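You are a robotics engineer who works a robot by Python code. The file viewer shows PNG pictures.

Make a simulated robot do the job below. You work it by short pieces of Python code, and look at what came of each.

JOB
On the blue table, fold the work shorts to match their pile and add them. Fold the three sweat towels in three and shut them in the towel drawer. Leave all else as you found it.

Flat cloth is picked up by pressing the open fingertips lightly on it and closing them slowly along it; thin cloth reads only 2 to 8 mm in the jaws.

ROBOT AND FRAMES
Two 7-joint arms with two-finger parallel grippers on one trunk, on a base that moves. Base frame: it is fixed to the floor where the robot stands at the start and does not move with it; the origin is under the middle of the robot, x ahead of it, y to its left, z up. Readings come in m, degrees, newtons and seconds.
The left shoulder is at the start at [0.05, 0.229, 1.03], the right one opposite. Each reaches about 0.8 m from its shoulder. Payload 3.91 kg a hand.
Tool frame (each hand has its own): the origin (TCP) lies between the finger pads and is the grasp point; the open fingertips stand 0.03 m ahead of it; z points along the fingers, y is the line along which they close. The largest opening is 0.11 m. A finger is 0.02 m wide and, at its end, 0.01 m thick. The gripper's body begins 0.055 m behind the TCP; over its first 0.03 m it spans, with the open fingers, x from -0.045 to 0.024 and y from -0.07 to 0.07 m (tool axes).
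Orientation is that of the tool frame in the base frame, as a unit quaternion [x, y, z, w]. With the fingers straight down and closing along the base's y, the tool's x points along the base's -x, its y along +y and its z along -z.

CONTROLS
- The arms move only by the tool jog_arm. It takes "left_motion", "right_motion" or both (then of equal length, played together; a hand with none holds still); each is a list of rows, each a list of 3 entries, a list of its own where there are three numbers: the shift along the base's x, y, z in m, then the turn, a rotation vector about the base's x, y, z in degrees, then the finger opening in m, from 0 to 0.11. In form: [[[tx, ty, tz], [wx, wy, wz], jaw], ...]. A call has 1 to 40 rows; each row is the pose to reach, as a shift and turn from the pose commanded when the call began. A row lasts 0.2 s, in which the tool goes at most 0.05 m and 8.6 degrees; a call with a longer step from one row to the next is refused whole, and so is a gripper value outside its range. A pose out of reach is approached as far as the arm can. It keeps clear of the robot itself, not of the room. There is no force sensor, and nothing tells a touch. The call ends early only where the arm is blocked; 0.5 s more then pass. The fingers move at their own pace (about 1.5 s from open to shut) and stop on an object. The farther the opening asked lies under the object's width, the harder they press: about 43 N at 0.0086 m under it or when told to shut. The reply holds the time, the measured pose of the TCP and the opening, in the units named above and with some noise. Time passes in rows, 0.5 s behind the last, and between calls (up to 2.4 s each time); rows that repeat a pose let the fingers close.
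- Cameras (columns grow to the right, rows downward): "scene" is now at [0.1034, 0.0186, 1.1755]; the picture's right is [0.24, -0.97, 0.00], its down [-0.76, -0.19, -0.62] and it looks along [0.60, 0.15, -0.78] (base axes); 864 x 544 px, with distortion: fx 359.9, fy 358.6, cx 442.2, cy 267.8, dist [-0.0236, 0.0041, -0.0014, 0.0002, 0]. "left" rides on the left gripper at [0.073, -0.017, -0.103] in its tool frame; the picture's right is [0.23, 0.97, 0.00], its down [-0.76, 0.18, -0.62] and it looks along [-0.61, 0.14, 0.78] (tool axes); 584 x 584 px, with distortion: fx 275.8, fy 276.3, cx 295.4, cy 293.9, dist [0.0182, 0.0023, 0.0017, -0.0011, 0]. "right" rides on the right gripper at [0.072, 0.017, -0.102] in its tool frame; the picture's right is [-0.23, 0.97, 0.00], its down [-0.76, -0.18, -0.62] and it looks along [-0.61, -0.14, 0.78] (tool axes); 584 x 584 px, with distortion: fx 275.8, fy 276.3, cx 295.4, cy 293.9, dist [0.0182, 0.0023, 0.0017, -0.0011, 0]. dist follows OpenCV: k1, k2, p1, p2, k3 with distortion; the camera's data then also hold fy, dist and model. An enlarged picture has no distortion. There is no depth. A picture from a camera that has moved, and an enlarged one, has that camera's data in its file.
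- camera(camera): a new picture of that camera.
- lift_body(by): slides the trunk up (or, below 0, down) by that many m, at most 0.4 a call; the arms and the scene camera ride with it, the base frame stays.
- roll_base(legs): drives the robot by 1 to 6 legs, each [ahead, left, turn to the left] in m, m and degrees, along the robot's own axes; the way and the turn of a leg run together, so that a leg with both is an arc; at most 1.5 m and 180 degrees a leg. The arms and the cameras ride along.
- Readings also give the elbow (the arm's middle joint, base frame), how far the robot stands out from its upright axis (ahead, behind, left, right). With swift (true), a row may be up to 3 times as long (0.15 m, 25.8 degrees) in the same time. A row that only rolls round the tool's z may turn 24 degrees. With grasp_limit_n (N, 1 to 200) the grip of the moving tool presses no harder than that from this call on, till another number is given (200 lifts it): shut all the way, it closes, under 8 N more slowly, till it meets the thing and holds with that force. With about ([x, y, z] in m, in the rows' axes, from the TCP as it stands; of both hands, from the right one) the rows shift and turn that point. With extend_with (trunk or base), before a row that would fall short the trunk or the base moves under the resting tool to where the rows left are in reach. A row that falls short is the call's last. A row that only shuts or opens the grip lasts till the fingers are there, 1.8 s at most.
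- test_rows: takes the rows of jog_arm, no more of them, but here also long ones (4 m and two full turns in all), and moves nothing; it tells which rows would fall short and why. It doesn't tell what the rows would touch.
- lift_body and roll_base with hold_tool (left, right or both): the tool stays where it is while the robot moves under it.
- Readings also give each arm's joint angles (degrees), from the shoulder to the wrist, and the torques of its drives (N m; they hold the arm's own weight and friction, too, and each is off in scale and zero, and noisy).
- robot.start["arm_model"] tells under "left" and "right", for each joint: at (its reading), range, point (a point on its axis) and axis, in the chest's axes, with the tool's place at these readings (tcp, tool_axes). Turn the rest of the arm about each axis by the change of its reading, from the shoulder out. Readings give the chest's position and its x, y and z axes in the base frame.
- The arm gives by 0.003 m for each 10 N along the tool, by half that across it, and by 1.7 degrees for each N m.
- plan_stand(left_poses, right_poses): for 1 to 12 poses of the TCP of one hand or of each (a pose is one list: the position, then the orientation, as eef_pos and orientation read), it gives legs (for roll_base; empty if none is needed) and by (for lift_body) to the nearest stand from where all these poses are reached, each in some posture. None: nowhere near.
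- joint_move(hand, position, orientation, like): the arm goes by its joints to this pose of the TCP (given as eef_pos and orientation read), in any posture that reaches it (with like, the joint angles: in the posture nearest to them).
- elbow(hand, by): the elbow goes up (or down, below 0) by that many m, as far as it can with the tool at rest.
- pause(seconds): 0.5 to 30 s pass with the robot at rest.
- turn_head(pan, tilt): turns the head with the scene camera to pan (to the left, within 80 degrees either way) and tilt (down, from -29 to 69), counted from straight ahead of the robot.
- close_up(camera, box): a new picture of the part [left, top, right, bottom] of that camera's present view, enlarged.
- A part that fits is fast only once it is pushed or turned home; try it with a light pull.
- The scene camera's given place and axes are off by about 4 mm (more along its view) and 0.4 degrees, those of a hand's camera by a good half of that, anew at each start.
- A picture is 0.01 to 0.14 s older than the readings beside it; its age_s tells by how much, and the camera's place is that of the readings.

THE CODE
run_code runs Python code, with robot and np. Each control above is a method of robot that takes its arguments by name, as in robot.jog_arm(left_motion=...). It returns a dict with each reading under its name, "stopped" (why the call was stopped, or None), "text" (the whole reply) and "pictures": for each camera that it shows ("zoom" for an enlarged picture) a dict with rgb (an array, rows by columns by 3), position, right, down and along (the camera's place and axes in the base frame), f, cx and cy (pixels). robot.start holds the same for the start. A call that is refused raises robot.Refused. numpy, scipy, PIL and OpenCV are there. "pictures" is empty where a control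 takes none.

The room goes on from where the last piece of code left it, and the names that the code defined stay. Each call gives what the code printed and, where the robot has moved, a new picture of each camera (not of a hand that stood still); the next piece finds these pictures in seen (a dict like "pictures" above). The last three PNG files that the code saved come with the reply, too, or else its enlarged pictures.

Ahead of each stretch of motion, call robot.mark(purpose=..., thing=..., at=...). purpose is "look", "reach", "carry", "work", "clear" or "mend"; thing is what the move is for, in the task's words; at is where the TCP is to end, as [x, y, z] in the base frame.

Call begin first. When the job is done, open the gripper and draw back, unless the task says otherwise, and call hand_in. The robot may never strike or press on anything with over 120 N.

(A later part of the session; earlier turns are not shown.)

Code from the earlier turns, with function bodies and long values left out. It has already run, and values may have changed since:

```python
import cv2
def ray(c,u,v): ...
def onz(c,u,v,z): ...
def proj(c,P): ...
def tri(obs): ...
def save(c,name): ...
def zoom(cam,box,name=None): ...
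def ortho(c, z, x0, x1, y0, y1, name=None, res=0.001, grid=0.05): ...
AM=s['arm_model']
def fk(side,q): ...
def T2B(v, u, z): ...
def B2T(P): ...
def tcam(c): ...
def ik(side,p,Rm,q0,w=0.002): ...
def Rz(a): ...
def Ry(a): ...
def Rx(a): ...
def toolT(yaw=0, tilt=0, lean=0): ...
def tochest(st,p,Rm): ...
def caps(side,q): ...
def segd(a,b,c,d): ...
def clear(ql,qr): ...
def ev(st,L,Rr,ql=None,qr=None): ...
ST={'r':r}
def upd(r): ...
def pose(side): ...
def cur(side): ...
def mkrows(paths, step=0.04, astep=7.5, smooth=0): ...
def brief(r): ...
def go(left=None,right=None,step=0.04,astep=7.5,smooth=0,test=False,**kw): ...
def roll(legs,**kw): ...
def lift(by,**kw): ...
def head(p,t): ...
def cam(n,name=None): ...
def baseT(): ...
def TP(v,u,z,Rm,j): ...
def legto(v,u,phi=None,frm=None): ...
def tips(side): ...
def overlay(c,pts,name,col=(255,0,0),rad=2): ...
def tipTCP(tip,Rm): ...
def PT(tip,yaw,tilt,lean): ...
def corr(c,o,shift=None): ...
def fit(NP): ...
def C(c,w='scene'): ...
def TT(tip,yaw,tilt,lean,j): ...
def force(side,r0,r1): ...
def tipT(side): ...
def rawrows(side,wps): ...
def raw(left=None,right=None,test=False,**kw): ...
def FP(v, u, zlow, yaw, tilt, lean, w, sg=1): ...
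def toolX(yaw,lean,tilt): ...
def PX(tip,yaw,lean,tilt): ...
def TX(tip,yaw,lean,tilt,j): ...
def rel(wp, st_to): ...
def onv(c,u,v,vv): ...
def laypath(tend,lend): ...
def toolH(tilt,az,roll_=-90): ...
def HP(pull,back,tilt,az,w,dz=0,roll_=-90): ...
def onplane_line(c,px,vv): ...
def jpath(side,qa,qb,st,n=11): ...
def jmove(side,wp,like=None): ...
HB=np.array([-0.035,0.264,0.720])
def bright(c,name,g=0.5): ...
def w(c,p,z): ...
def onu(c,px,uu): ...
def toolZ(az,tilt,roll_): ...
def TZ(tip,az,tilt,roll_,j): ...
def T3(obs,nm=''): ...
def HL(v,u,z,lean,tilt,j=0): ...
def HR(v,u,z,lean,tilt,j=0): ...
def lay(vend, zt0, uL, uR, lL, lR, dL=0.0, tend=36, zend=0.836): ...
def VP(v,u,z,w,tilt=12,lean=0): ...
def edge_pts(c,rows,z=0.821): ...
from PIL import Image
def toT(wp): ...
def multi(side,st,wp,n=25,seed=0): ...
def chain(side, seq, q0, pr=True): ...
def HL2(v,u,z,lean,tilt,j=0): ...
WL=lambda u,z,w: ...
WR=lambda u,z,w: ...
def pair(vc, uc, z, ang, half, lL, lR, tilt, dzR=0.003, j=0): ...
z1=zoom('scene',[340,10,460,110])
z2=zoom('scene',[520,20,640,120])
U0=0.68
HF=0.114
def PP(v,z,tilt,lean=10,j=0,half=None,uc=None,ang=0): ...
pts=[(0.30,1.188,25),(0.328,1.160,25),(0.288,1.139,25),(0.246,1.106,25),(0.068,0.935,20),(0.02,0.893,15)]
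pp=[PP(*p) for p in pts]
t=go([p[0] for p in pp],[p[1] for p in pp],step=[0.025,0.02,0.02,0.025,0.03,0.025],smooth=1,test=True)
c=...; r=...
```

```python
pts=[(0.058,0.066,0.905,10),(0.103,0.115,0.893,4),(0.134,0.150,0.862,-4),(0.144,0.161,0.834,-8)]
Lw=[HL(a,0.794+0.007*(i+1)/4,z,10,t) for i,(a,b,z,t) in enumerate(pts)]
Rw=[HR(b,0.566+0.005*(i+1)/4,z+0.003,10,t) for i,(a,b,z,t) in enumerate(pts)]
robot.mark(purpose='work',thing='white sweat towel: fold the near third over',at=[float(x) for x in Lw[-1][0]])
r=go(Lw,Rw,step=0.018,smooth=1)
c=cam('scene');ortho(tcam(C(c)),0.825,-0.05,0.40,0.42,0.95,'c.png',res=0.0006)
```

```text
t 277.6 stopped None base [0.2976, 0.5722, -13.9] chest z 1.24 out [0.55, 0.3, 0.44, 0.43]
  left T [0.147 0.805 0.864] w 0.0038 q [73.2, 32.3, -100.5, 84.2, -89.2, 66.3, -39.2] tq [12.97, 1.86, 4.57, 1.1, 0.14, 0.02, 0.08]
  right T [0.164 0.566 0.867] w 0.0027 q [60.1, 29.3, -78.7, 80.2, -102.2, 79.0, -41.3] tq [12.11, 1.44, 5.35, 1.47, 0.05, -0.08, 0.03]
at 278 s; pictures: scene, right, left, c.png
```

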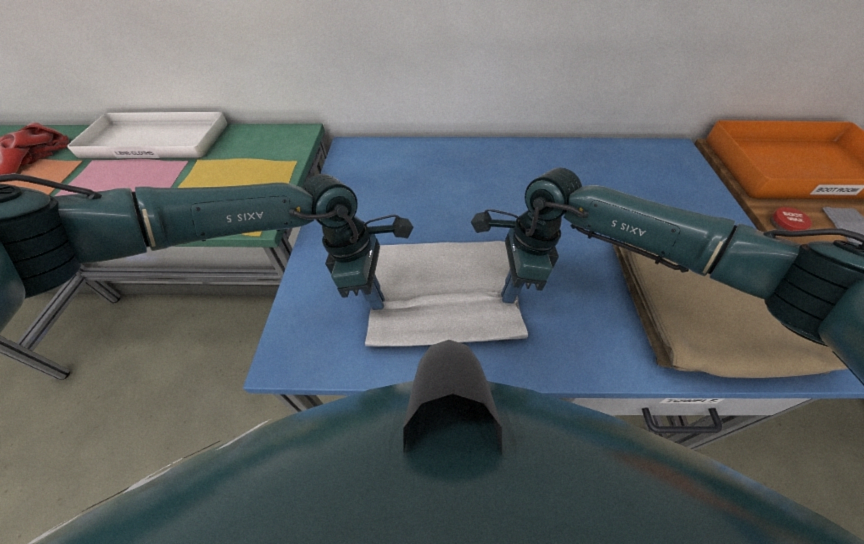

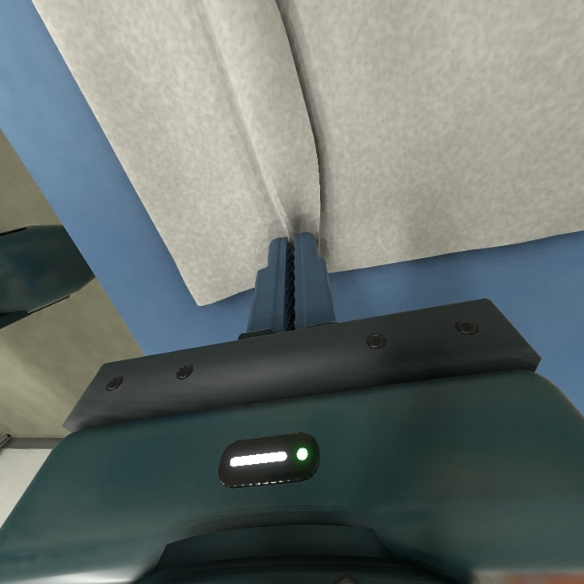

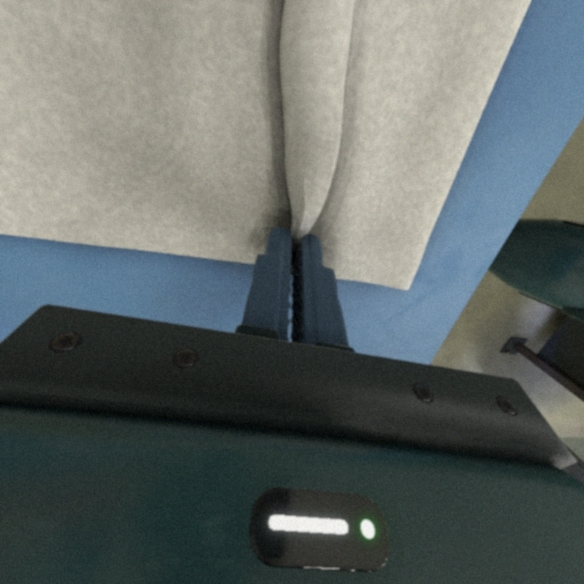

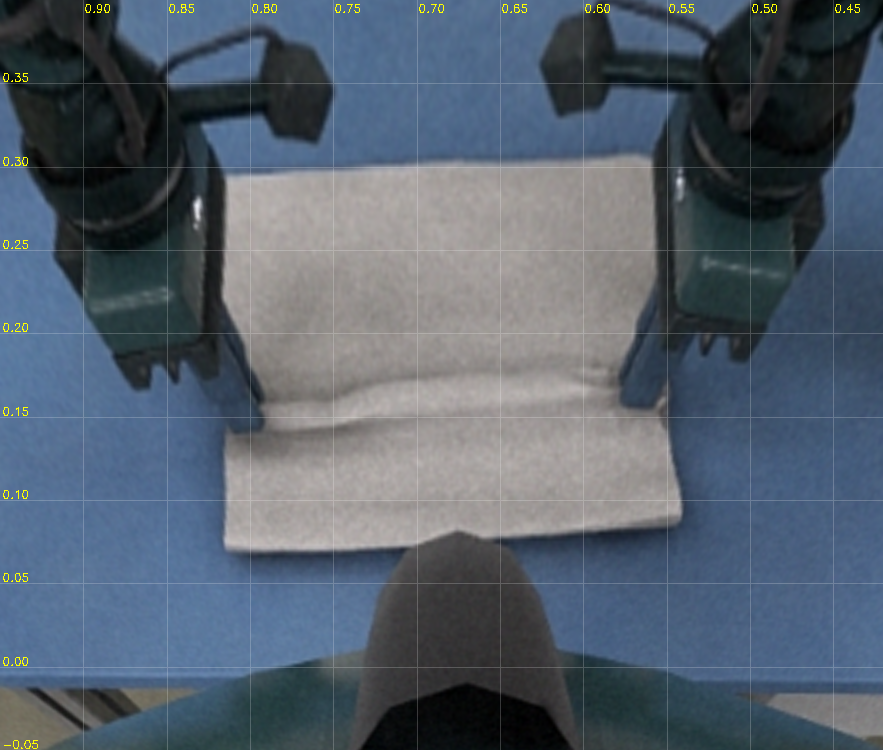

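```python
robot.mark(purpose='reach',thing='white sweat towel: far corners',at=[float(x) for x in T2B(0.28,0.80,0.91)])
ws=[0.012,0.024,0.036]
Lw=[HL(0.140+w/2,0.801,0.835,10,-8,w) for w in ws]+[HL(0.158,0.801,0.842,10,-8,0.036),HL(0.163,0.802,0.865,10,-6,0.036),HL(0.19,0.803,0.885,10,-4,0.036),HL(0.225,0.804,0.89,10,-2,0.036),HL(0.26,0.805,0.885,10,0,0.036),HL(0.278,0.805,0.875,10,0,0.036)]
Rw=[HR(0.157+w/2,0.571,0.838,10,-8,w) for w in ws]+[HR(0.175,0.571,0.845,10,-8,0.036),HR(0.18,0.571,0.868,10,-6,0.036),HR(0.205,0.57,0.888,10,-4,0.036),HR(0.24,0.569,0.893,10,-2,0.036),HR(0.272,0.568,0.888,10,0,0.036),HR(0.288,0.568,0.878,10,0,0.036)]
r=raw(Lw,Rw)
c=cam('scene');ortho(tcam(C(c)),0.825,0.0,0.40,0.42,0.95,'c.png',res=0.0006)
cl=cam('left');cr=cam('right')
a=ortho(tcam(C(cl,'left')),0.821,0.14,0.34,0.70,0.88,res=0.0003,grid=0.02)
b=ortho(tcam(C(cr,'right')),0.821,0.14,0.34,0.49,0.67,res=0.0003,grid=0.02)
Image.fromarray(np.hstack([a,b])).save('a.png')
```

```text
t 279.9 stopped None base [0.2976, 0.5722, -13.9] chest z 1.2405 out [0.65, 0.3, 0.38, 0.36]
  left T [0.278 0.81  0.905] w 0.0363 q [77.2, 19.3, -95.7, 53.5, -85.0, 69.7, -57.8] tq [16.15, 0.91, 4.79, 0.34, 0.08, -0.2, 0.08]
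  right T [0.288 0.563 0.908] w 0.0363 q [69.5, 15.5, -76.2, 48.9, -101.5, 78.0, -59.0] tq [16.17, -0.38, 4.31, 0.96, 0.05, -0.26, -0.05]
at 280 s; pictures: scene, right, left, c.png, a.png
```

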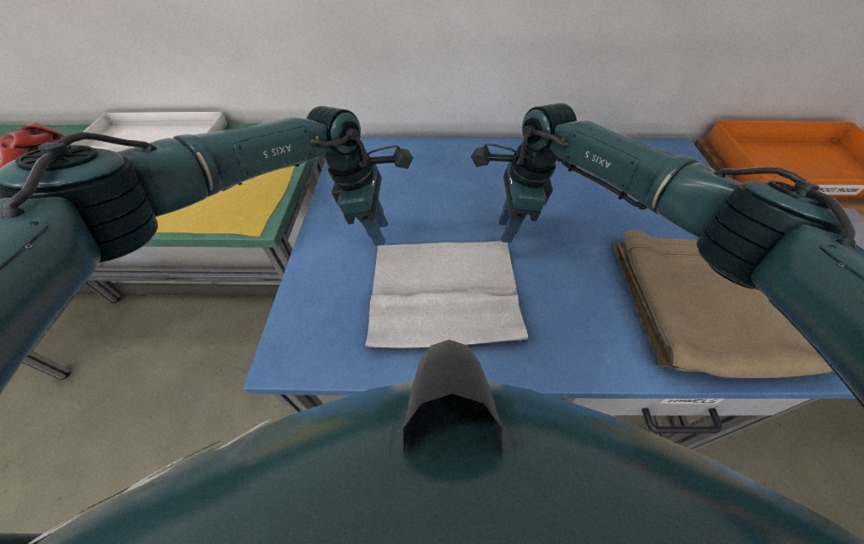

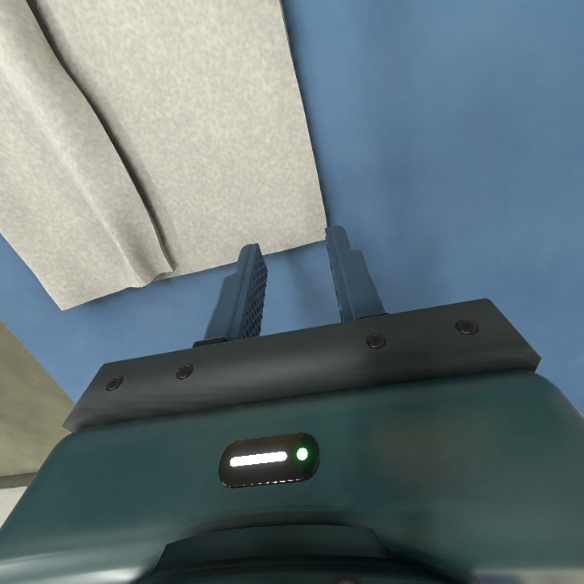

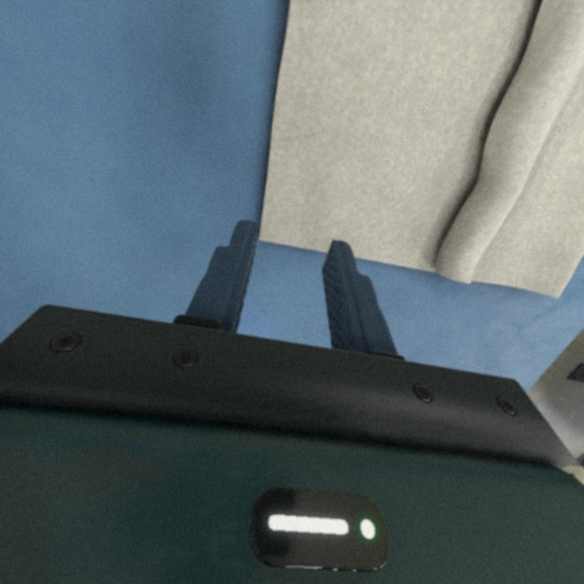

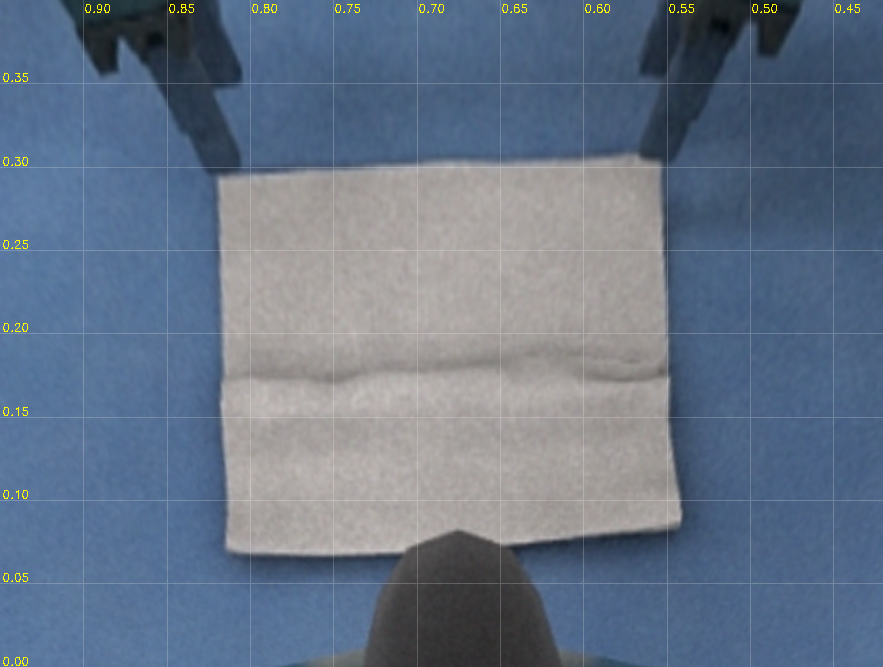

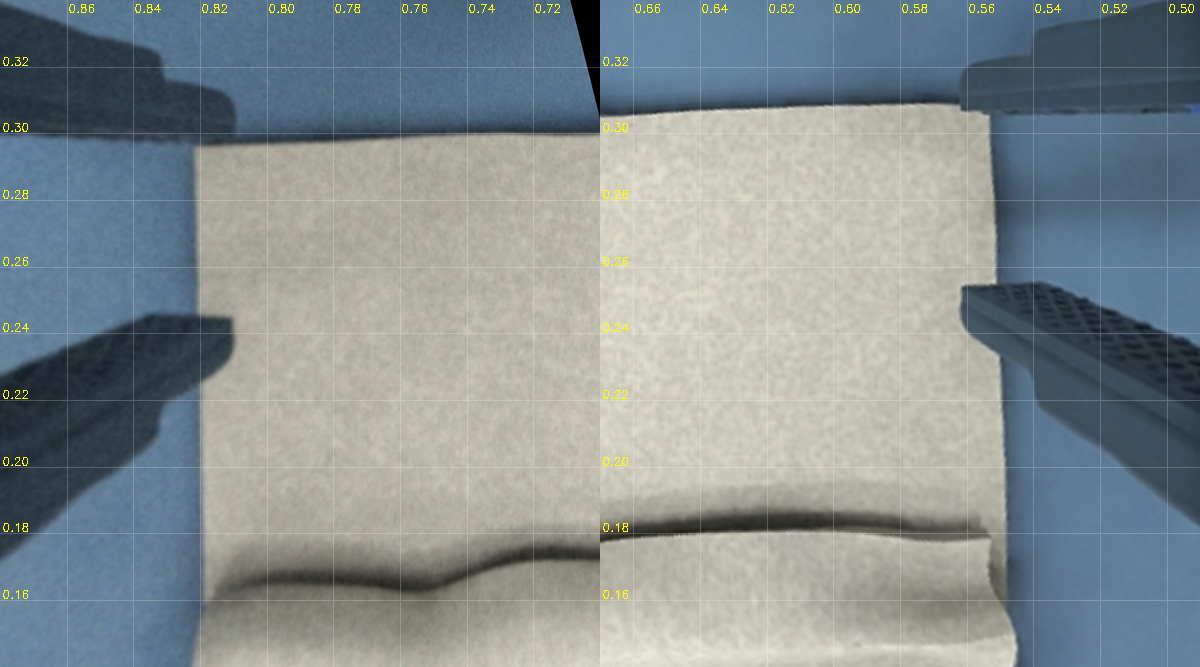

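```python
z1=zoom('left',[400,100,584,310],'a.png');z2=zoom('right',[30,120,230,320],'b.png');z3=zoom('scene',[355,235,545,360],'c.png')
```

```text
at 280 s; pictures: a.png, b.png, c.png
```

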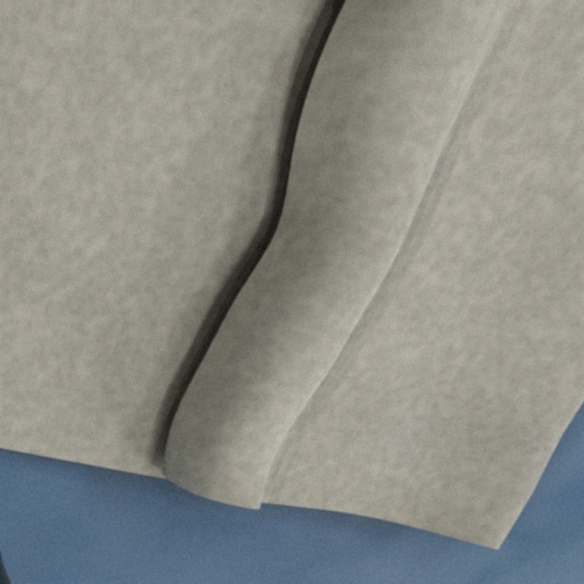

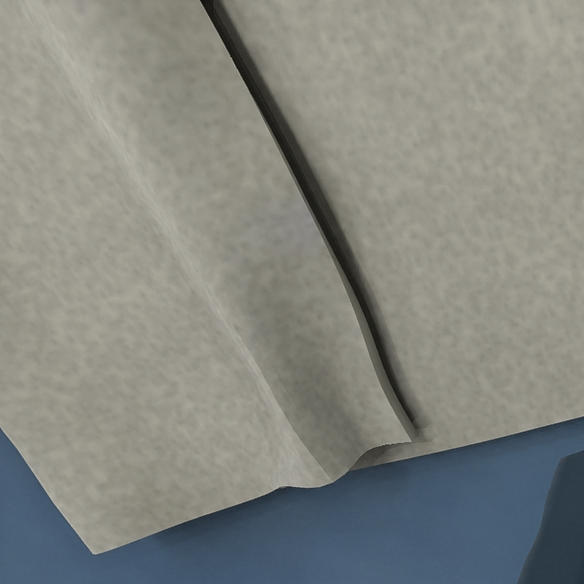

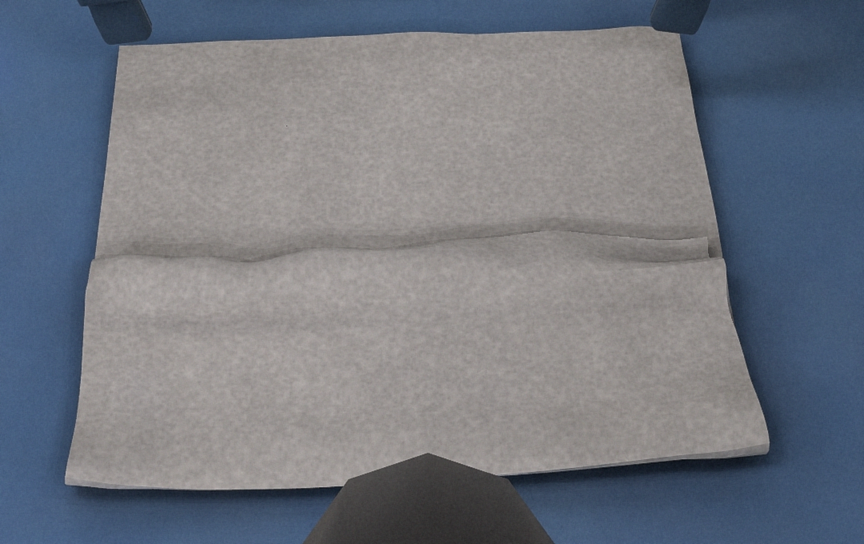

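```python
def press_close(WLf,WRf,zL,zR,w0,zup=0.835,n=4,fmin=4.0):
    # WLf(z,w): waypoint with the still finger kept in place
    r0=ST['r']
    r1=go(left=[WLf(max(zup,zL+0.012),w0),WLf(zL,w0)],right=[WRf(max(zup,zR+0.012),w0),WRf(zR,w0)],step=[0.03,0.008])
    fl,fr=force('left',r0,r1),force('right',r0,r1);print(fl,fr,tipT('left'),tipT('right'))
    if min(fl[2],fr[2])<fmin or r1['stopped']: print('not pressing');return None
    ws=list(np.linspace(w0,0.006,n+1)[1:])+[0,0]
    return raw([WLf(zL,w) for w in ws],[WRf(zR,w) for w in ws])
r=press_close(lambda z,w:HL(0.264+max(w,.004)/2,0.807,z,10,0,w),lambda z,w:HR(0.275+max(w,.004)/2,0.567,z,10,0,w),0.8175,0.821,0.030)
```

```text
t 281.3 stopped None base [0.2976, 0.5722, -13.9] chest z 1.2406 out [0.65, 0.3, 0.36, 0.34]
  left T [0.279 0.812 0.852] w 0.03 q [71.5, 15.4, -95.9, 44.6, -85.6, 64.9, -62.9] tq [12.68, 0.36, 2.67, -0.16, -0.04, -0.3, 0.0]
  right T [0.289 0.562 0.855] w 0.0298 q [65.8, 10.8, -77.0, 38.3, -101.9, 72.1, -65.1] tq [11.42, 0.25, 2.32, 0.64, -0.16, -0.41, -0.02]
[-0.8  0.8  7.9] [-0.9 -0.9  9.4] [0.279 0.806 0.822] [0.289 0.567 0.826]
t 282.6 stopped None base [0.2977, 0.5722, -13.9] chest z 1.2404 out [0.64, 0.3, 0.37, 0.36]
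  left T [0.267 0.812 0.852] w 0.0032 q [71.8, 18.1, -96.7, 50.5, -86.7, 64.2, -59.4] tq [11.61, 1.79, 2.23, 0.43, -0.05, 0.34, 0.03]
  right T [0.279 0.562 0.856] w 0.0082 q [64.9, 14.5, -77.5, 46.1, -102.8, 71.9, -61.0] tq [10.65, 0.75, 2.42, 0.29, 0.07, 0.47, -0.04]
at 283 s; pictures: scene, right, left
```

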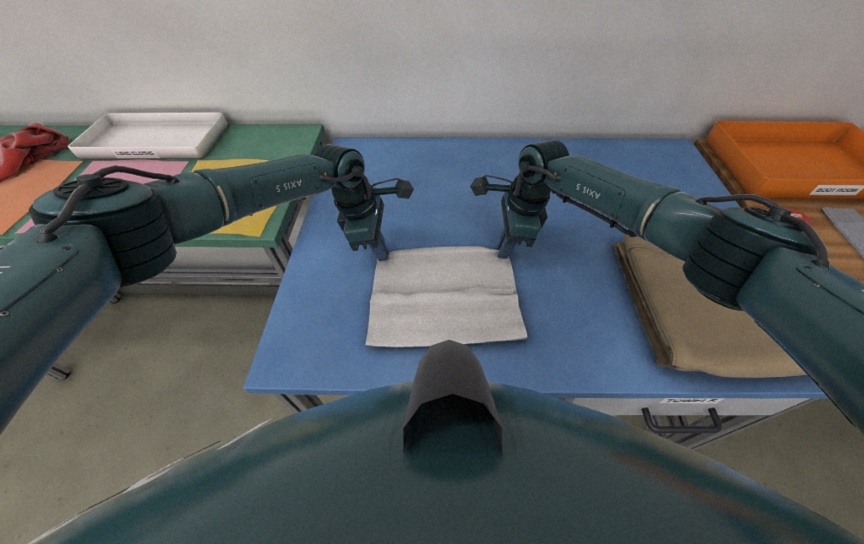

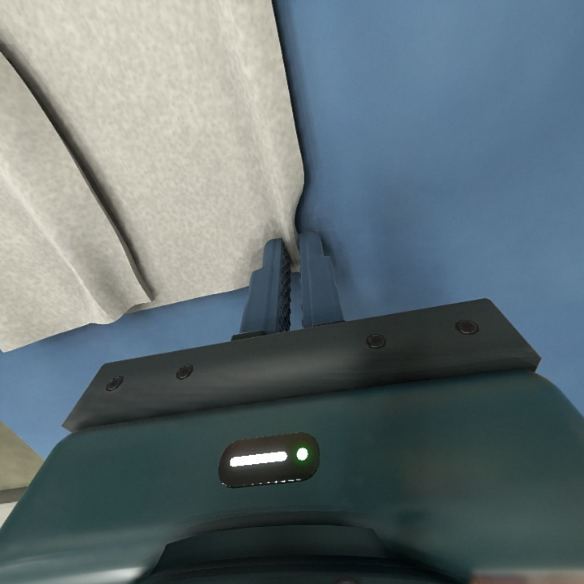

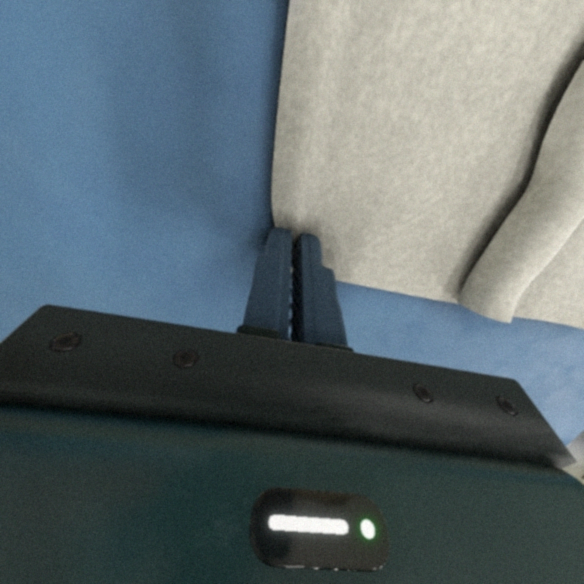

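```python
robot.mark(purpose='work',thing='white sweat towel: fold the far third over',at=[float(x) for x in T2B(0.10,0.80,0.87)])
pts=[(0.264,0.832,0),(0.253,0.857,3),(0.225,0.887,8),(0.185,0.903,14)]
r=go([HL(v,0.806,z,10,t) for v,z,t in pts],[HR(v+0.012,0.566,z+0.003,10,t) for v,z,t in pts],step=0.018,smooth=1)
```

```text
t 284.7 stopped None base [0.2976, 0.5722, -13.9] chest z 1.2407 out [0.54, 0.3, 0.48, 0.47]
  left T [0.177 0.812 0.931] w 0.0029 q [82.1, 39.9, -103.1, 101.4, -108.9, 58.5, -23.8] tq [13.54, 1.13, 6.46, 0.71, -0.11, -0.15, -0.06]
  right T [0.19  0.561 0.935] w 0.0082 q [64.9, 37.3, -79.5, 98.5, -117.4, 72.4, -30.1] tq [12.57, 0.96, 6.3, 1.23, -0.23, -0.27, 0.02]
at 285 s; pictures: scene, right, left
```

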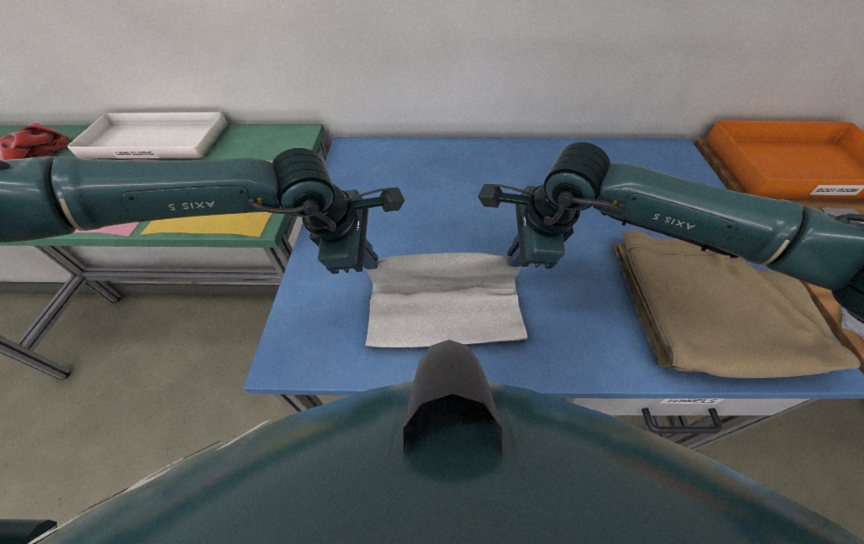

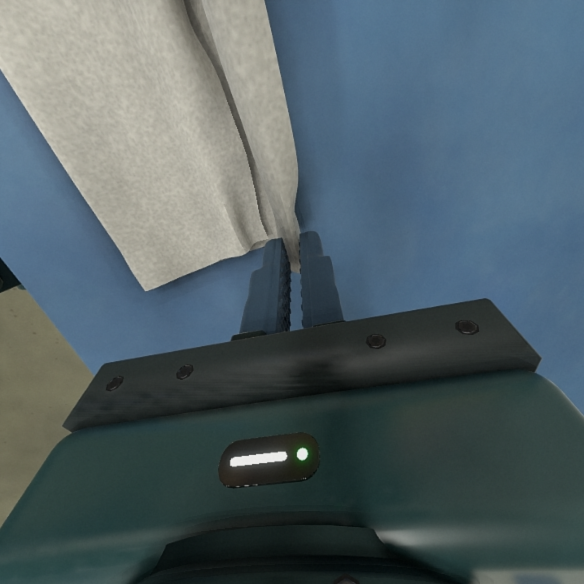

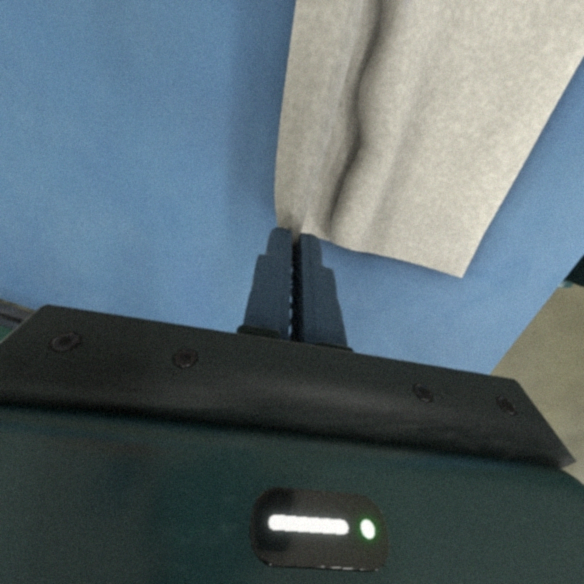

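```python
pts=[(0.143,0.895,22),(0.114,0.868,29),(0.102,0.843,33)]
Lw=[HL(v,0.805-0.001*i,z,10,t) for i,(v,z,t) in enumerate(pts)];Rw=[HR(v+0.014,0.564-0.001*i,z+0.003,10,t) for i,(v,z,t) in enumerate(pts)]
t=go(Lw,Rw,step=0.018,smooth=1,test=True)
if 'every row' in t['text']:
    r=go(Lw,Rw,step=0.018,smooth=1)
    c=cam('scene');ortho(tcam(C(c)),0.83,0.0,0.30,0.45,0.92,'c.png',res=0.0005)
```

```text
every row is in reach
t 286.8 stopped None base [0.2976, 0.5722, -13.9] chest z 1.24 out [0.43, 0.3, 0.5, 0.5]
  left T [0.085 0.808 0.868] w 0.0029 q [66.1, 45.5, -110.2, 121.8, -162.7, 60.7, 8.8] tq [10.0, 1.68, 4.71, 2.6, -0.37, -0.02, -0.04]
  right T [0.099 0.557 0.871] w 0.0032 q [48.1, 45.9, -87.5, 120.0, -161.6, 65.6, -6.6] tq [9.17, 1.94, 5.25, 2.48, -0.4, -0.19, -0.08]
at 287 s; pictures: scene, right, left, c.png
```

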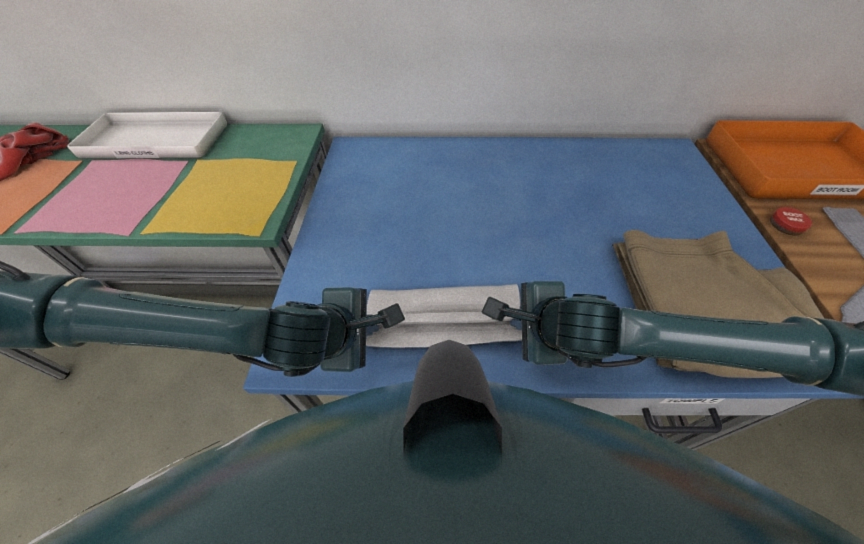

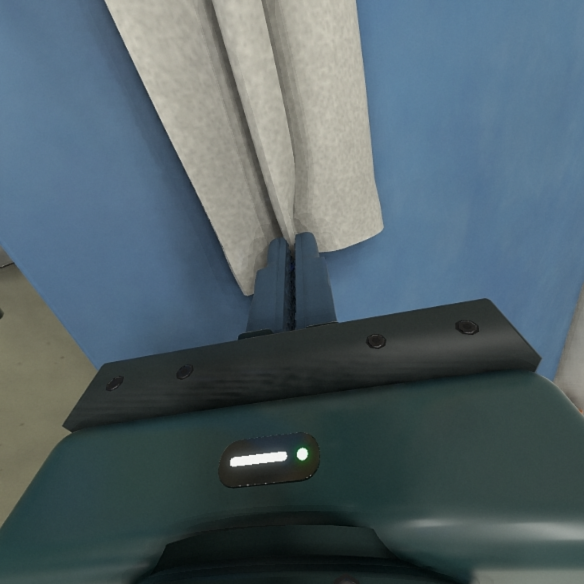

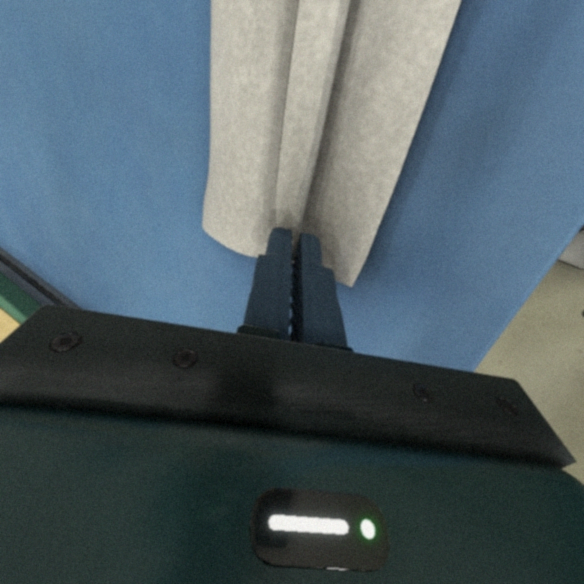

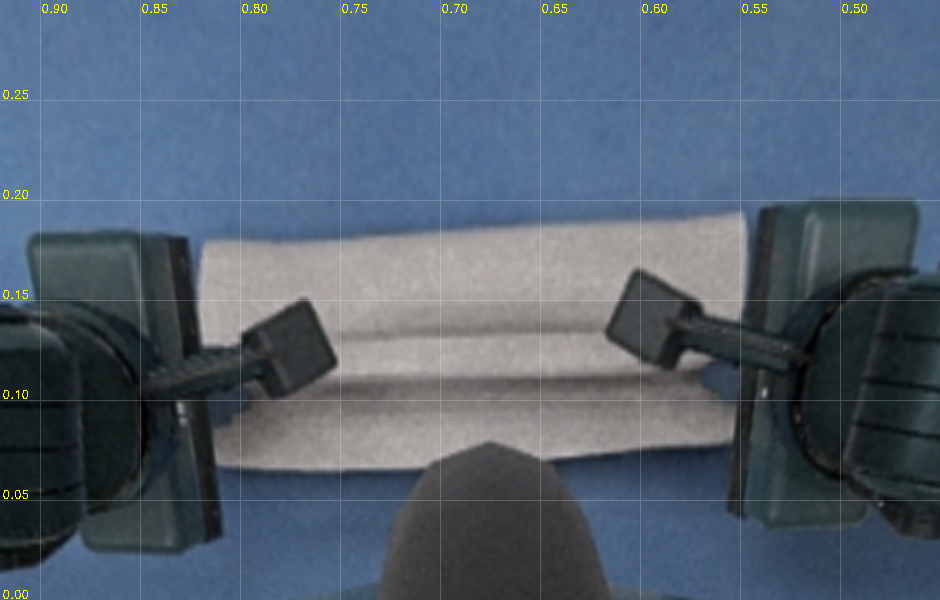

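```python
def HG(side,v,u,z,tilt,w,fin=1,lean=10):
    # fin=+1: the far finger's inner tip is at (v,u,z); -1: the near finger's
    h=max(w,0.004)/2*fin;t=np.radians(tilt)
    return (HL if side=='left' else HR)(v-h*np.cos(t),u,z-h*np.sin(t),lean,tilt,w)
pts=[(0.104,0.844,27,0.008),(0.104,0.843,20,0.016),(0.102,0.840,13,0.024),(0.096,0.837,7,0.03),(0.086,0.836,5,0.03),(0.075,0.836,5,0.03),(0.064,0.837,5,0.03),(0.054,0.842,5,0.03),(0.048,0.86,5,0.03),(0.048,0.89,5,0.03)]
Lw=[HG('left',v,0.803,z,t,w) for v,z,t,w in pts];Rw=[HG('right',v+0.014,0.562,z+0.004,t,w) for v,z,t,w in pts]
t=raw(Lw,Rw,test=True)
if 'every row' in t['text']:
    robot.mark(purpose='clear',thing='white sweat towel',at=[float(x) for x in Lw[-1][0]])
    r=raw(Lw,Rw)
    c=cam('scene');ortho(tcam(C(c)),0.83,0.0,0.30,0.45,0.92,'c.png',res=0.0005)
```

```text
every row is in reach
t 289.6 stopped None base [0.2976, 0.5722, -13.9] chest z 1.24 out [0.4, 0.3, 0.51, 0.5]
  left T [0.031 0.808 0.918] w 0.0302 q [79.7, 47.3, -107.9, 126.0, -115.3, 63.4, -6.2] tq [9.92, 1.53, 4.73, 1.81, -0.08, -0.15, 0.05]
  right T [0.044 0.556 0.922] w 0.0298 q [59.1, 47.1, -83.0, 123.8, -118.8, 77.3, -14.3] tq [8.96, 1.03, 5.31, 1.28, -0.05, -0.3, -0.05]
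at 290 s; pictures: scene, right, left, c.png
```

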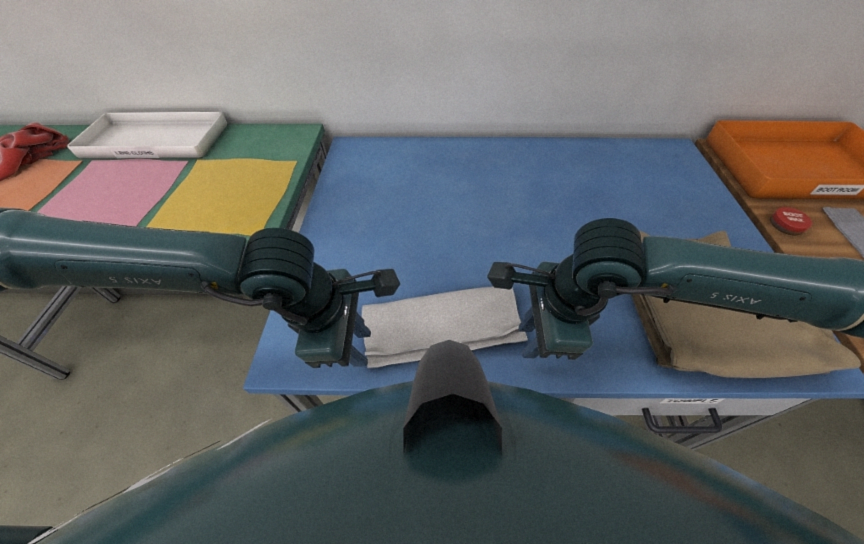

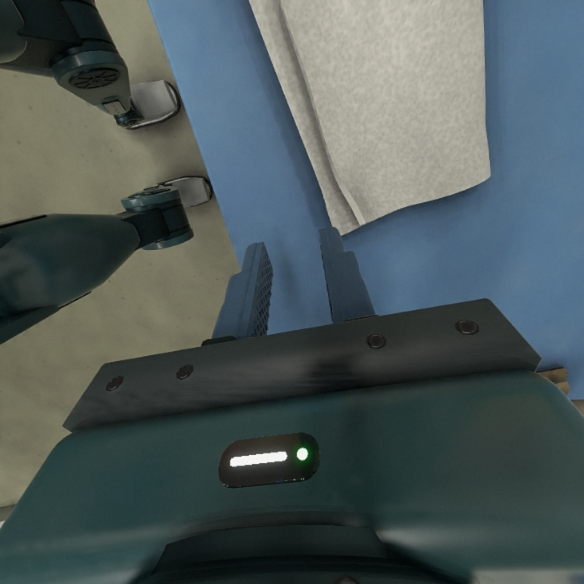

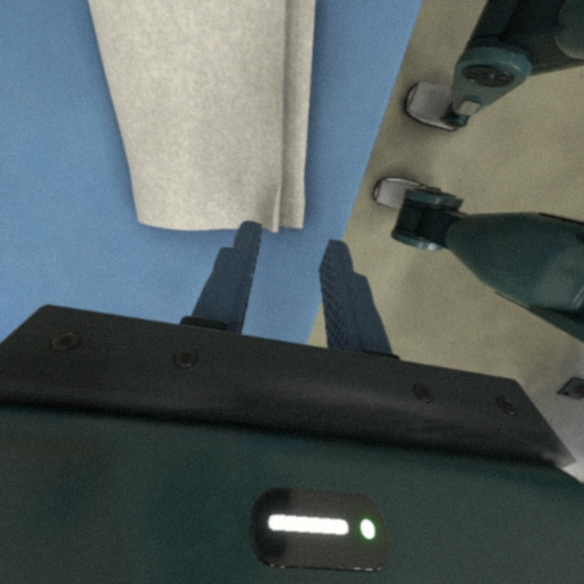

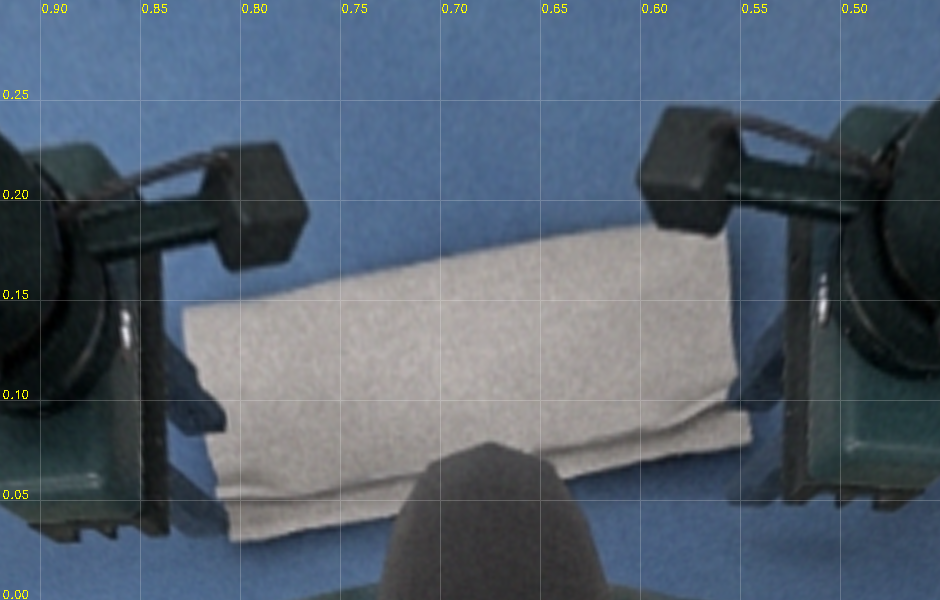

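```python
lo,hi=np.array(AM['right']['range']).T
def marg(q): return min(np.min(q-lo),np.min(hi-q))
q0=ST['r']['right_joint angles']
for st in [(-0.56,0.74,0,1.24),(-0.56,0.74,0,1.15),(-0.56,0.74,0,1.10),(-0.45,0.76,0,1.15),(-0.45,0.76,-20,1.15),(-0.56,0.70,0,1.10)]:
  for tilt in(55,70):
    for nm,qq in(('pos',q0),('neg',[27,83,-90,112,-60,-50,-131])):
        q=np.array(qq,float);ms=[];es=[]
        for pull,back in((0,0.08),(0,0),(0.15,0),(0.31,0),(0.31,0.05)):
            p,Rm=tochest(st,*toT(HP(pull,back,tilt,0,0)))
            for _ in range(2): q,e,a=ik('right',p,Rm,q)
            ms.append(round(marg(q)));es.append(round(e+a/300,3))
        print(st,tilt,nm,ms,max(es),q.round())
```

```text
(-0.56, 0.74, 0, 1.24) 55 pos [1, 1, 1, 1, 1] 0.0 [ -63.   38.   12.   93. -163.  -20.  -67.]
(-0.56, 0.74, 0, 1.24) 55 neg [55, 51, 49, 41, 39] 0.0 [   9.   78. -108.   93.  -80.  -66. -105.]
(-0.56, 0.74, 0, 1.24) 70 pos [28, 18, 27, 22, 13] 0.0 [ -53.   46.  -11.   76. -135.  -50.  -87.]
(-0.56, 0.74, 0, 1.24) 70 neg [51, 38, 46, 37, 30] 0.0 [   2.   66. -107.   76.  -82.  -85.  -99.]
(-0.56, 0.74, 0, 1.15) 55 pos [1, 9, 1, 1, 1] 0.073 [ -65.   27.   23.  108. -163.   -9.  -73.]
(-0.56, 0.74, 0, 1.15) 55 neg [31, 34, 46, 38, 33] 0.0 [  12.   95. -109.  111.  -83.  -63. -108.]
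(-0.56, 0.74, 0, 1.15) 70 pos [55, 61, 53, 38, 31] 0.0 [   3.   83. -107.   98.  -86.  -84. -105.]
(-0.56, 0.74, 0, 1.15) 70 neg [55, 59, 52, 38, 30] 0.0 [   5.   83. -109.   98.  -86.  -85. -105.]
(-0.56, 0.74, 0, 1.1) 55 pos [4, 18, 13, 7, 1] 0.0 [ -65.   10.   48.  119.  -79.   37. -157.]
(-0.56, 0.74, 0, 1.1) 55 neg [14, 11, 37, 29, 25] 0.0 [  22.  106. -116.  119.  -88.  -58. -107.]
(-0.56, 0.74, 0, 1.1) 70 pos [46, 55, 43, 32, 28] 0.0 [  16.   92. -119.  108.  -89.  -83. -106.]
(-0.56, 0.74, 0, 1.1) 70 neg [46, 58, 43, 38, 32] 0.0 [   9.   92. -112.  108.  -89.  -83. -106.]
(-0.45, 0.76, 0, 1.15) 55 pos [1, 1, 1, 1, 1] 0.124 [ -65.   37.   10.   69. -163.  -62.  -64.]
(-0.45, 0.76, 0, 1.15) 55 neg [38, 53, 42, 34, 30] 0.0 [  -1.   89. -117.  101.  -88.  -84. -102.]
(-0.45, 0.76, 0, 1.15) 70 pos [46, 49, 40, 19, 11] 0.0 [  -5.   75. -118.   86.  -85. -104. -100.]
(-0.45, 0.76, 0, 1.15) 70 neg [48, 55, 45, 20, 12] 0.0 [  -9.   76. -114.   86.  -86. -103. -100.]
(-0.45, 0.76, -20, 1.15) 55 pos [1, 5, 46, 41, 37] 0.0 [  12.   96.  -97.  107. -103.  -47. -102.]
(-0.45, 0.76, -20, 1.15) 55 neg [21, 25, 46, 37, 35] 0.0 [  28.   97. -112.  107. -105.  -45. -101.]
(-0.45, 0.76, -20, 1.15) 70 pos [10, 7, 12, 10, 1] 0.0 [ -65.   78.  -16.   94. -119.  -58.  -94.]
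(-0.45, 0.76, -20, 1.15) 70 neg [54, 53, 48, 39, 36] 0.0 [  19.   85. -111.   94. -105.  -70. -100.]
(-0.56, 0.7, 0, 1.1) 55 pos [1, 9, 3, 1, 1] 0.0 [ -65.    4.   45.  125.  -86.   36. -155.]
(-0.56, 0.7, 0, 1.1) 55 neg [7, 4, 31, 23, 19] 0.0 [  20.  104. -116.  125.  -83.  -61. -117.]
(-0.56, 0.7, 0, 1.1) 70 pos [1, 2, 1, 1, 1] 0.075 [ -65.   21.   20.  105. -163.  -31.  -76.]
(-0.56, 0.7, 0, 1.1) 70 neg [40, 45, 37, 32, 30] 0.0 [   7.   90. -111.  114.  -88.  -85. -114.]
at 290 s; pictures: none, as the robot has not moved
```

```python
st=(-0.50,0.76,0,1.15)
q=np.array([27,83,-90,112,-60,-50,-131.]);qs=[]
for pull,back in((0,0.08),(0,0),(0.15,0),(0.31,0),(0.31,0.05)):
    p,Rm=tochest(st,*toT(HP(pull,back,70,0,0)))
    for _ in range(2): q,e,a=ik('right',p,Rm,q)
    print(q.round(),round(marg(q)),round(e,4),(fk('right',q)[2][3]+[st[0],st[1],st[3]]).round(2));qs.append(q)
jpath('right',ST['r']['right_joint angles'],qs[0],st)
print()
a=chain('left',[(st,HL(0.05,0.80,0.83,10,25)),(st,HL(0.05,0.80,0.83,10,5)),(st,HL(0.0,0.87,1.0,10,25))],ST['r']['left_joint angles'])
b=chain('right',[(st,HR(0.09,0.565,0.90,10,25)),(st,HR(0.09,0.565,0.83,10,25)),(st,HR(0.09,0.565,0.83,10,5)),(st,HR(0.0,0.64,1.0,10,25))],ST['r']['right_joint angles'])
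jpath('right',qs[-1],b[0],st)
```

```text
[  26.   81.  -92.   92.  -79.  -47. -105.] 52 0.0 [-0.42  0.23  1.09]
[  32.   70.  -90.   77.  -81.  -39. -102.] 57 0.0 [-0.38  0.25  1.04]
[  19.   81.  -99.   92.  -82.  -60. -102.] 48 0.0 [-0.43  0.23  1.08]
[   3.   80. -109.   91.  -86.  -87. -100.] 28 0.0 [-0.45  0.23  1.08]
[  -2.   80. -112.   91.  -87.  -95. -101.] 20 0.0 [-0.46  0.23  1.08]
0.0 tip [-0.144  0.642  0.803] wrist [-0.164  0.603  1.019] elbow [-0.255  0.317  1.036]
0.1 tip [-0.149  0.65   0.781] wrist [-0.158  0.579  0.989] elbow [-0.273  0.304  1.032]
0.2 tip [-0.147  0.652  0.763] wrist [-0.157  0.551  0.958] elbow [-0.292  0.292  1.031]
0.3 tip [-0.138  0.645  0.749] wrist [-0.16   0.521  0.929] elbow [-0.31   0.281  1.031]
0.4 tip [-0.124  0.626  0.736] wrist [-0.169  0.488  0.902] elbow [-0.328  0.27   1.033]
0.5 tip [-0.108  0.595  0.725] wrist [-0.182  0.453  0.877] elbow [-0.346  0.26   1.038]
0.6 tip [-0.091  0.549  0.716] wrist [-0.199  0.417  0.855] elbow [-0.363  0.252  1.045]
0.7 tip [-0.079  0.49   0.711] wrist [-0.22   0.38   0.838] elbow [-0.38   0.244  1.054]
0.8 tip [-0.075  0.421  0.711] wrist [-0.245  0.341  0.825] elbow [-0.395  0.238  1.064]
0.9 tip [-0.08   0.343  0.721] wrist [-0.272  0.303  0.818] elbow [-0.409  0.232  1.077]
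1.0 tip [-0.095  0.264  0.742] wrist [-0.302  0.264  0.817] elbow [-0.422  0.227  1.09 ]

left [  83.   25. -103.   92. -120.   57.  -13.] e 0.0 0.0 margin 44 elbow [ 0.34  0.34 -0.04]
left [ 80.  19. -94.  73. -95.  69. -36.] e 0.0 0.0 margin 42 elbow [ 0.35  0.31 -0.05]
left [  94.   43.  -87.  113. -105.   77.  -20.] e 0.0 0.0 margin 31 elbow [0.29 0.42 0.02]
right [  72.   45.  -75.   92. -113.   69.  -45.] e 0.0 0.0 margin 46 elbow [ 0.27 -0.43 -0.07]
right [  66.   43.  -77.   88. -118.   61.  -45.] e 0.0 0.0 margin 46 elbow [ 0.27 -0.43 -0.09]
right [  70.   32.  -74.   67. -101.   78.  -59.] e 0.0 0.0 margin 37 elbow [ 0.31 -0.38 -0.09]
right [  79.   42.  -67.  113. -111.   88.  -25.] e 0.0 0.0 margin 27 elbow [ 0.29 -0.42 -0.04]
0.0 tip [-0.377  0.264  0.732] wrist [-0.584  0.264  0.807] elbow [-0.46   0.229  1.079]
0.1 tip [-0.317  0.314  0.682] wrist [-0.516  0.288  0.772] elbow [-0.448  0.234  1.059]
0.2 tip [-0.254  0.367  0.651] wrist [-0.443  0.314  0.751] elbow [-0.431  0.24   1.042]
0.3 tip [-0.193  0.42   0.637] wrist [-0.366  0.34   0.747] elbow [-0.41   0.248  1.029]
0.4 tip [-0.135  0.469  0.639] wrist [-0.29   0.368  0.758] elbow [-0.385  0.256  1.021]
0.5 tip [-0.081  0.509  0.655] wrist [-0.217  0.395  0.786] elbow [-0.358  0.266  1.017]
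0.6 tip [-0.034  0.54   0.683] wrist [-0.151  0.423  0.827] elbow [-0.33   0.276  1.019]
0.7 tip [0.009 0.561 0.722] wrist [-0.095  0.45   0.882] elbow [-0.302  0.287  1.027]
0.8 tip [0.044 0.571 0.771] wrist [-0.05   0.477  0.946] elbow [-0.274  0.3    1.04 ]
0.9 tip [0.072 0.572 0.831] wrist [-0.018  0.502  1.019] elbow [-0.248  0.313  1.06 ]
1.0 tip [0.09  0.565 0.9  ] wrist [-0.002  0.527  1.096] elbow [-0.226  0.327  1.084]
at 290 s; pictures: none, as the robot has not moved
```

```python
robot.mark(purpose='reach',thing='towel drawer handle',at=[float(x) for x in HP(0,0,70,0,0.04)[0]])
r=roll([legto(-0.50,0.76,0)])
r=lift(1.15-r['chest position'][2])
print(baseT(),tipT('left'),tipT('right'))
r=jmove('right',HP(0,0.07,70,0,0.04),like=[26,81,-92,92,-79,-47,-105])
cr=cam('right');p=proj(tcam(C(cr,'right')),np.array([HB,HB+[0,0.05,0],HB-[0,0.05,0]]));print(p)
im=cr['rgb'].copy()
for x,y in p: cv2.circle(im,(int(x),int(y)),4,(255,0,0),1)
Image.fromarray(im).save('a.png')
```

```text
t 291.5 stopped None base [0.1325, 0.7006, -13.9] chest z 1.2399 out [0.4, 0.3, 0.51, 0.5]
  left T [-0.16   0.892  0.918] w 0.0302 q [79.7, 47.3, -107.9, 126.0, -115.3, 63.5, -6.1] tq [10.24, 0.78, 5.13, 1.69, -0.05, -0.19, 0.02]
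  right T [-0.147  0.64   0.922] w 0.0298 q [59.1, 47.1, -83.0, 123.8, -118.8, 77.3, -14.3] tq [9.46, 1.69, 5.68, 1.65, -0.05, -0.23, -0.02]
t 293.1 stopped None base [0.132, 0.701, -13.9] chest z 1.1506 out [0.4, 0.3, 0.51, 0.5]
  left T [-0.161  0.892  0.829] w 0.0302 q [79.7, 47.3, -107.9, 126.1, -115.4, 63.4, -6.0] tq [9.66, 0.57, 4.79, 1.67, -0.14, -0.33, 0.06]
  right T [-0.147  0.64   0.833] w 0.0298 q [59.1, 47.2, -83.2, 123.8, -118.8, 77.2, -14.2] tq [8.93, 1.31, 5.25, 1.73, -0.16, -0.38, -0.08]
[-0.501  0.762  0.1  ] [-0.158  0.887  0.8  ] [-0.144  0.645  0.803]
t 296.5 stopped None base [0.1321, 0.701, -13.9] chest z 1.1502 out [0.42, 0.3, 0.51, 0.58]
  left T [-0.161  0.892  0.828] w 0.0302 q [79.7, 47.3, -107.9, 126.0, -115.4, 63.4, -6.1] tq [9.84, 0.57, 4.87, 1.73, -0.08, -0.23, 0.03]
  right T [-0.114  0.263  0.749] w 0.0298 q [21.9, 80.2, -86.6, 89.9, -80.9, -45.7, -103.9] tq [3.75, 11.14, 3.79, -0.08, -0.16, -0.98, 0.05]
[[294.671 213.392]
 [275.839 135.197]
 [308.393 270.389]]
at 296 s; pictures: scene, right, left, a.png
```

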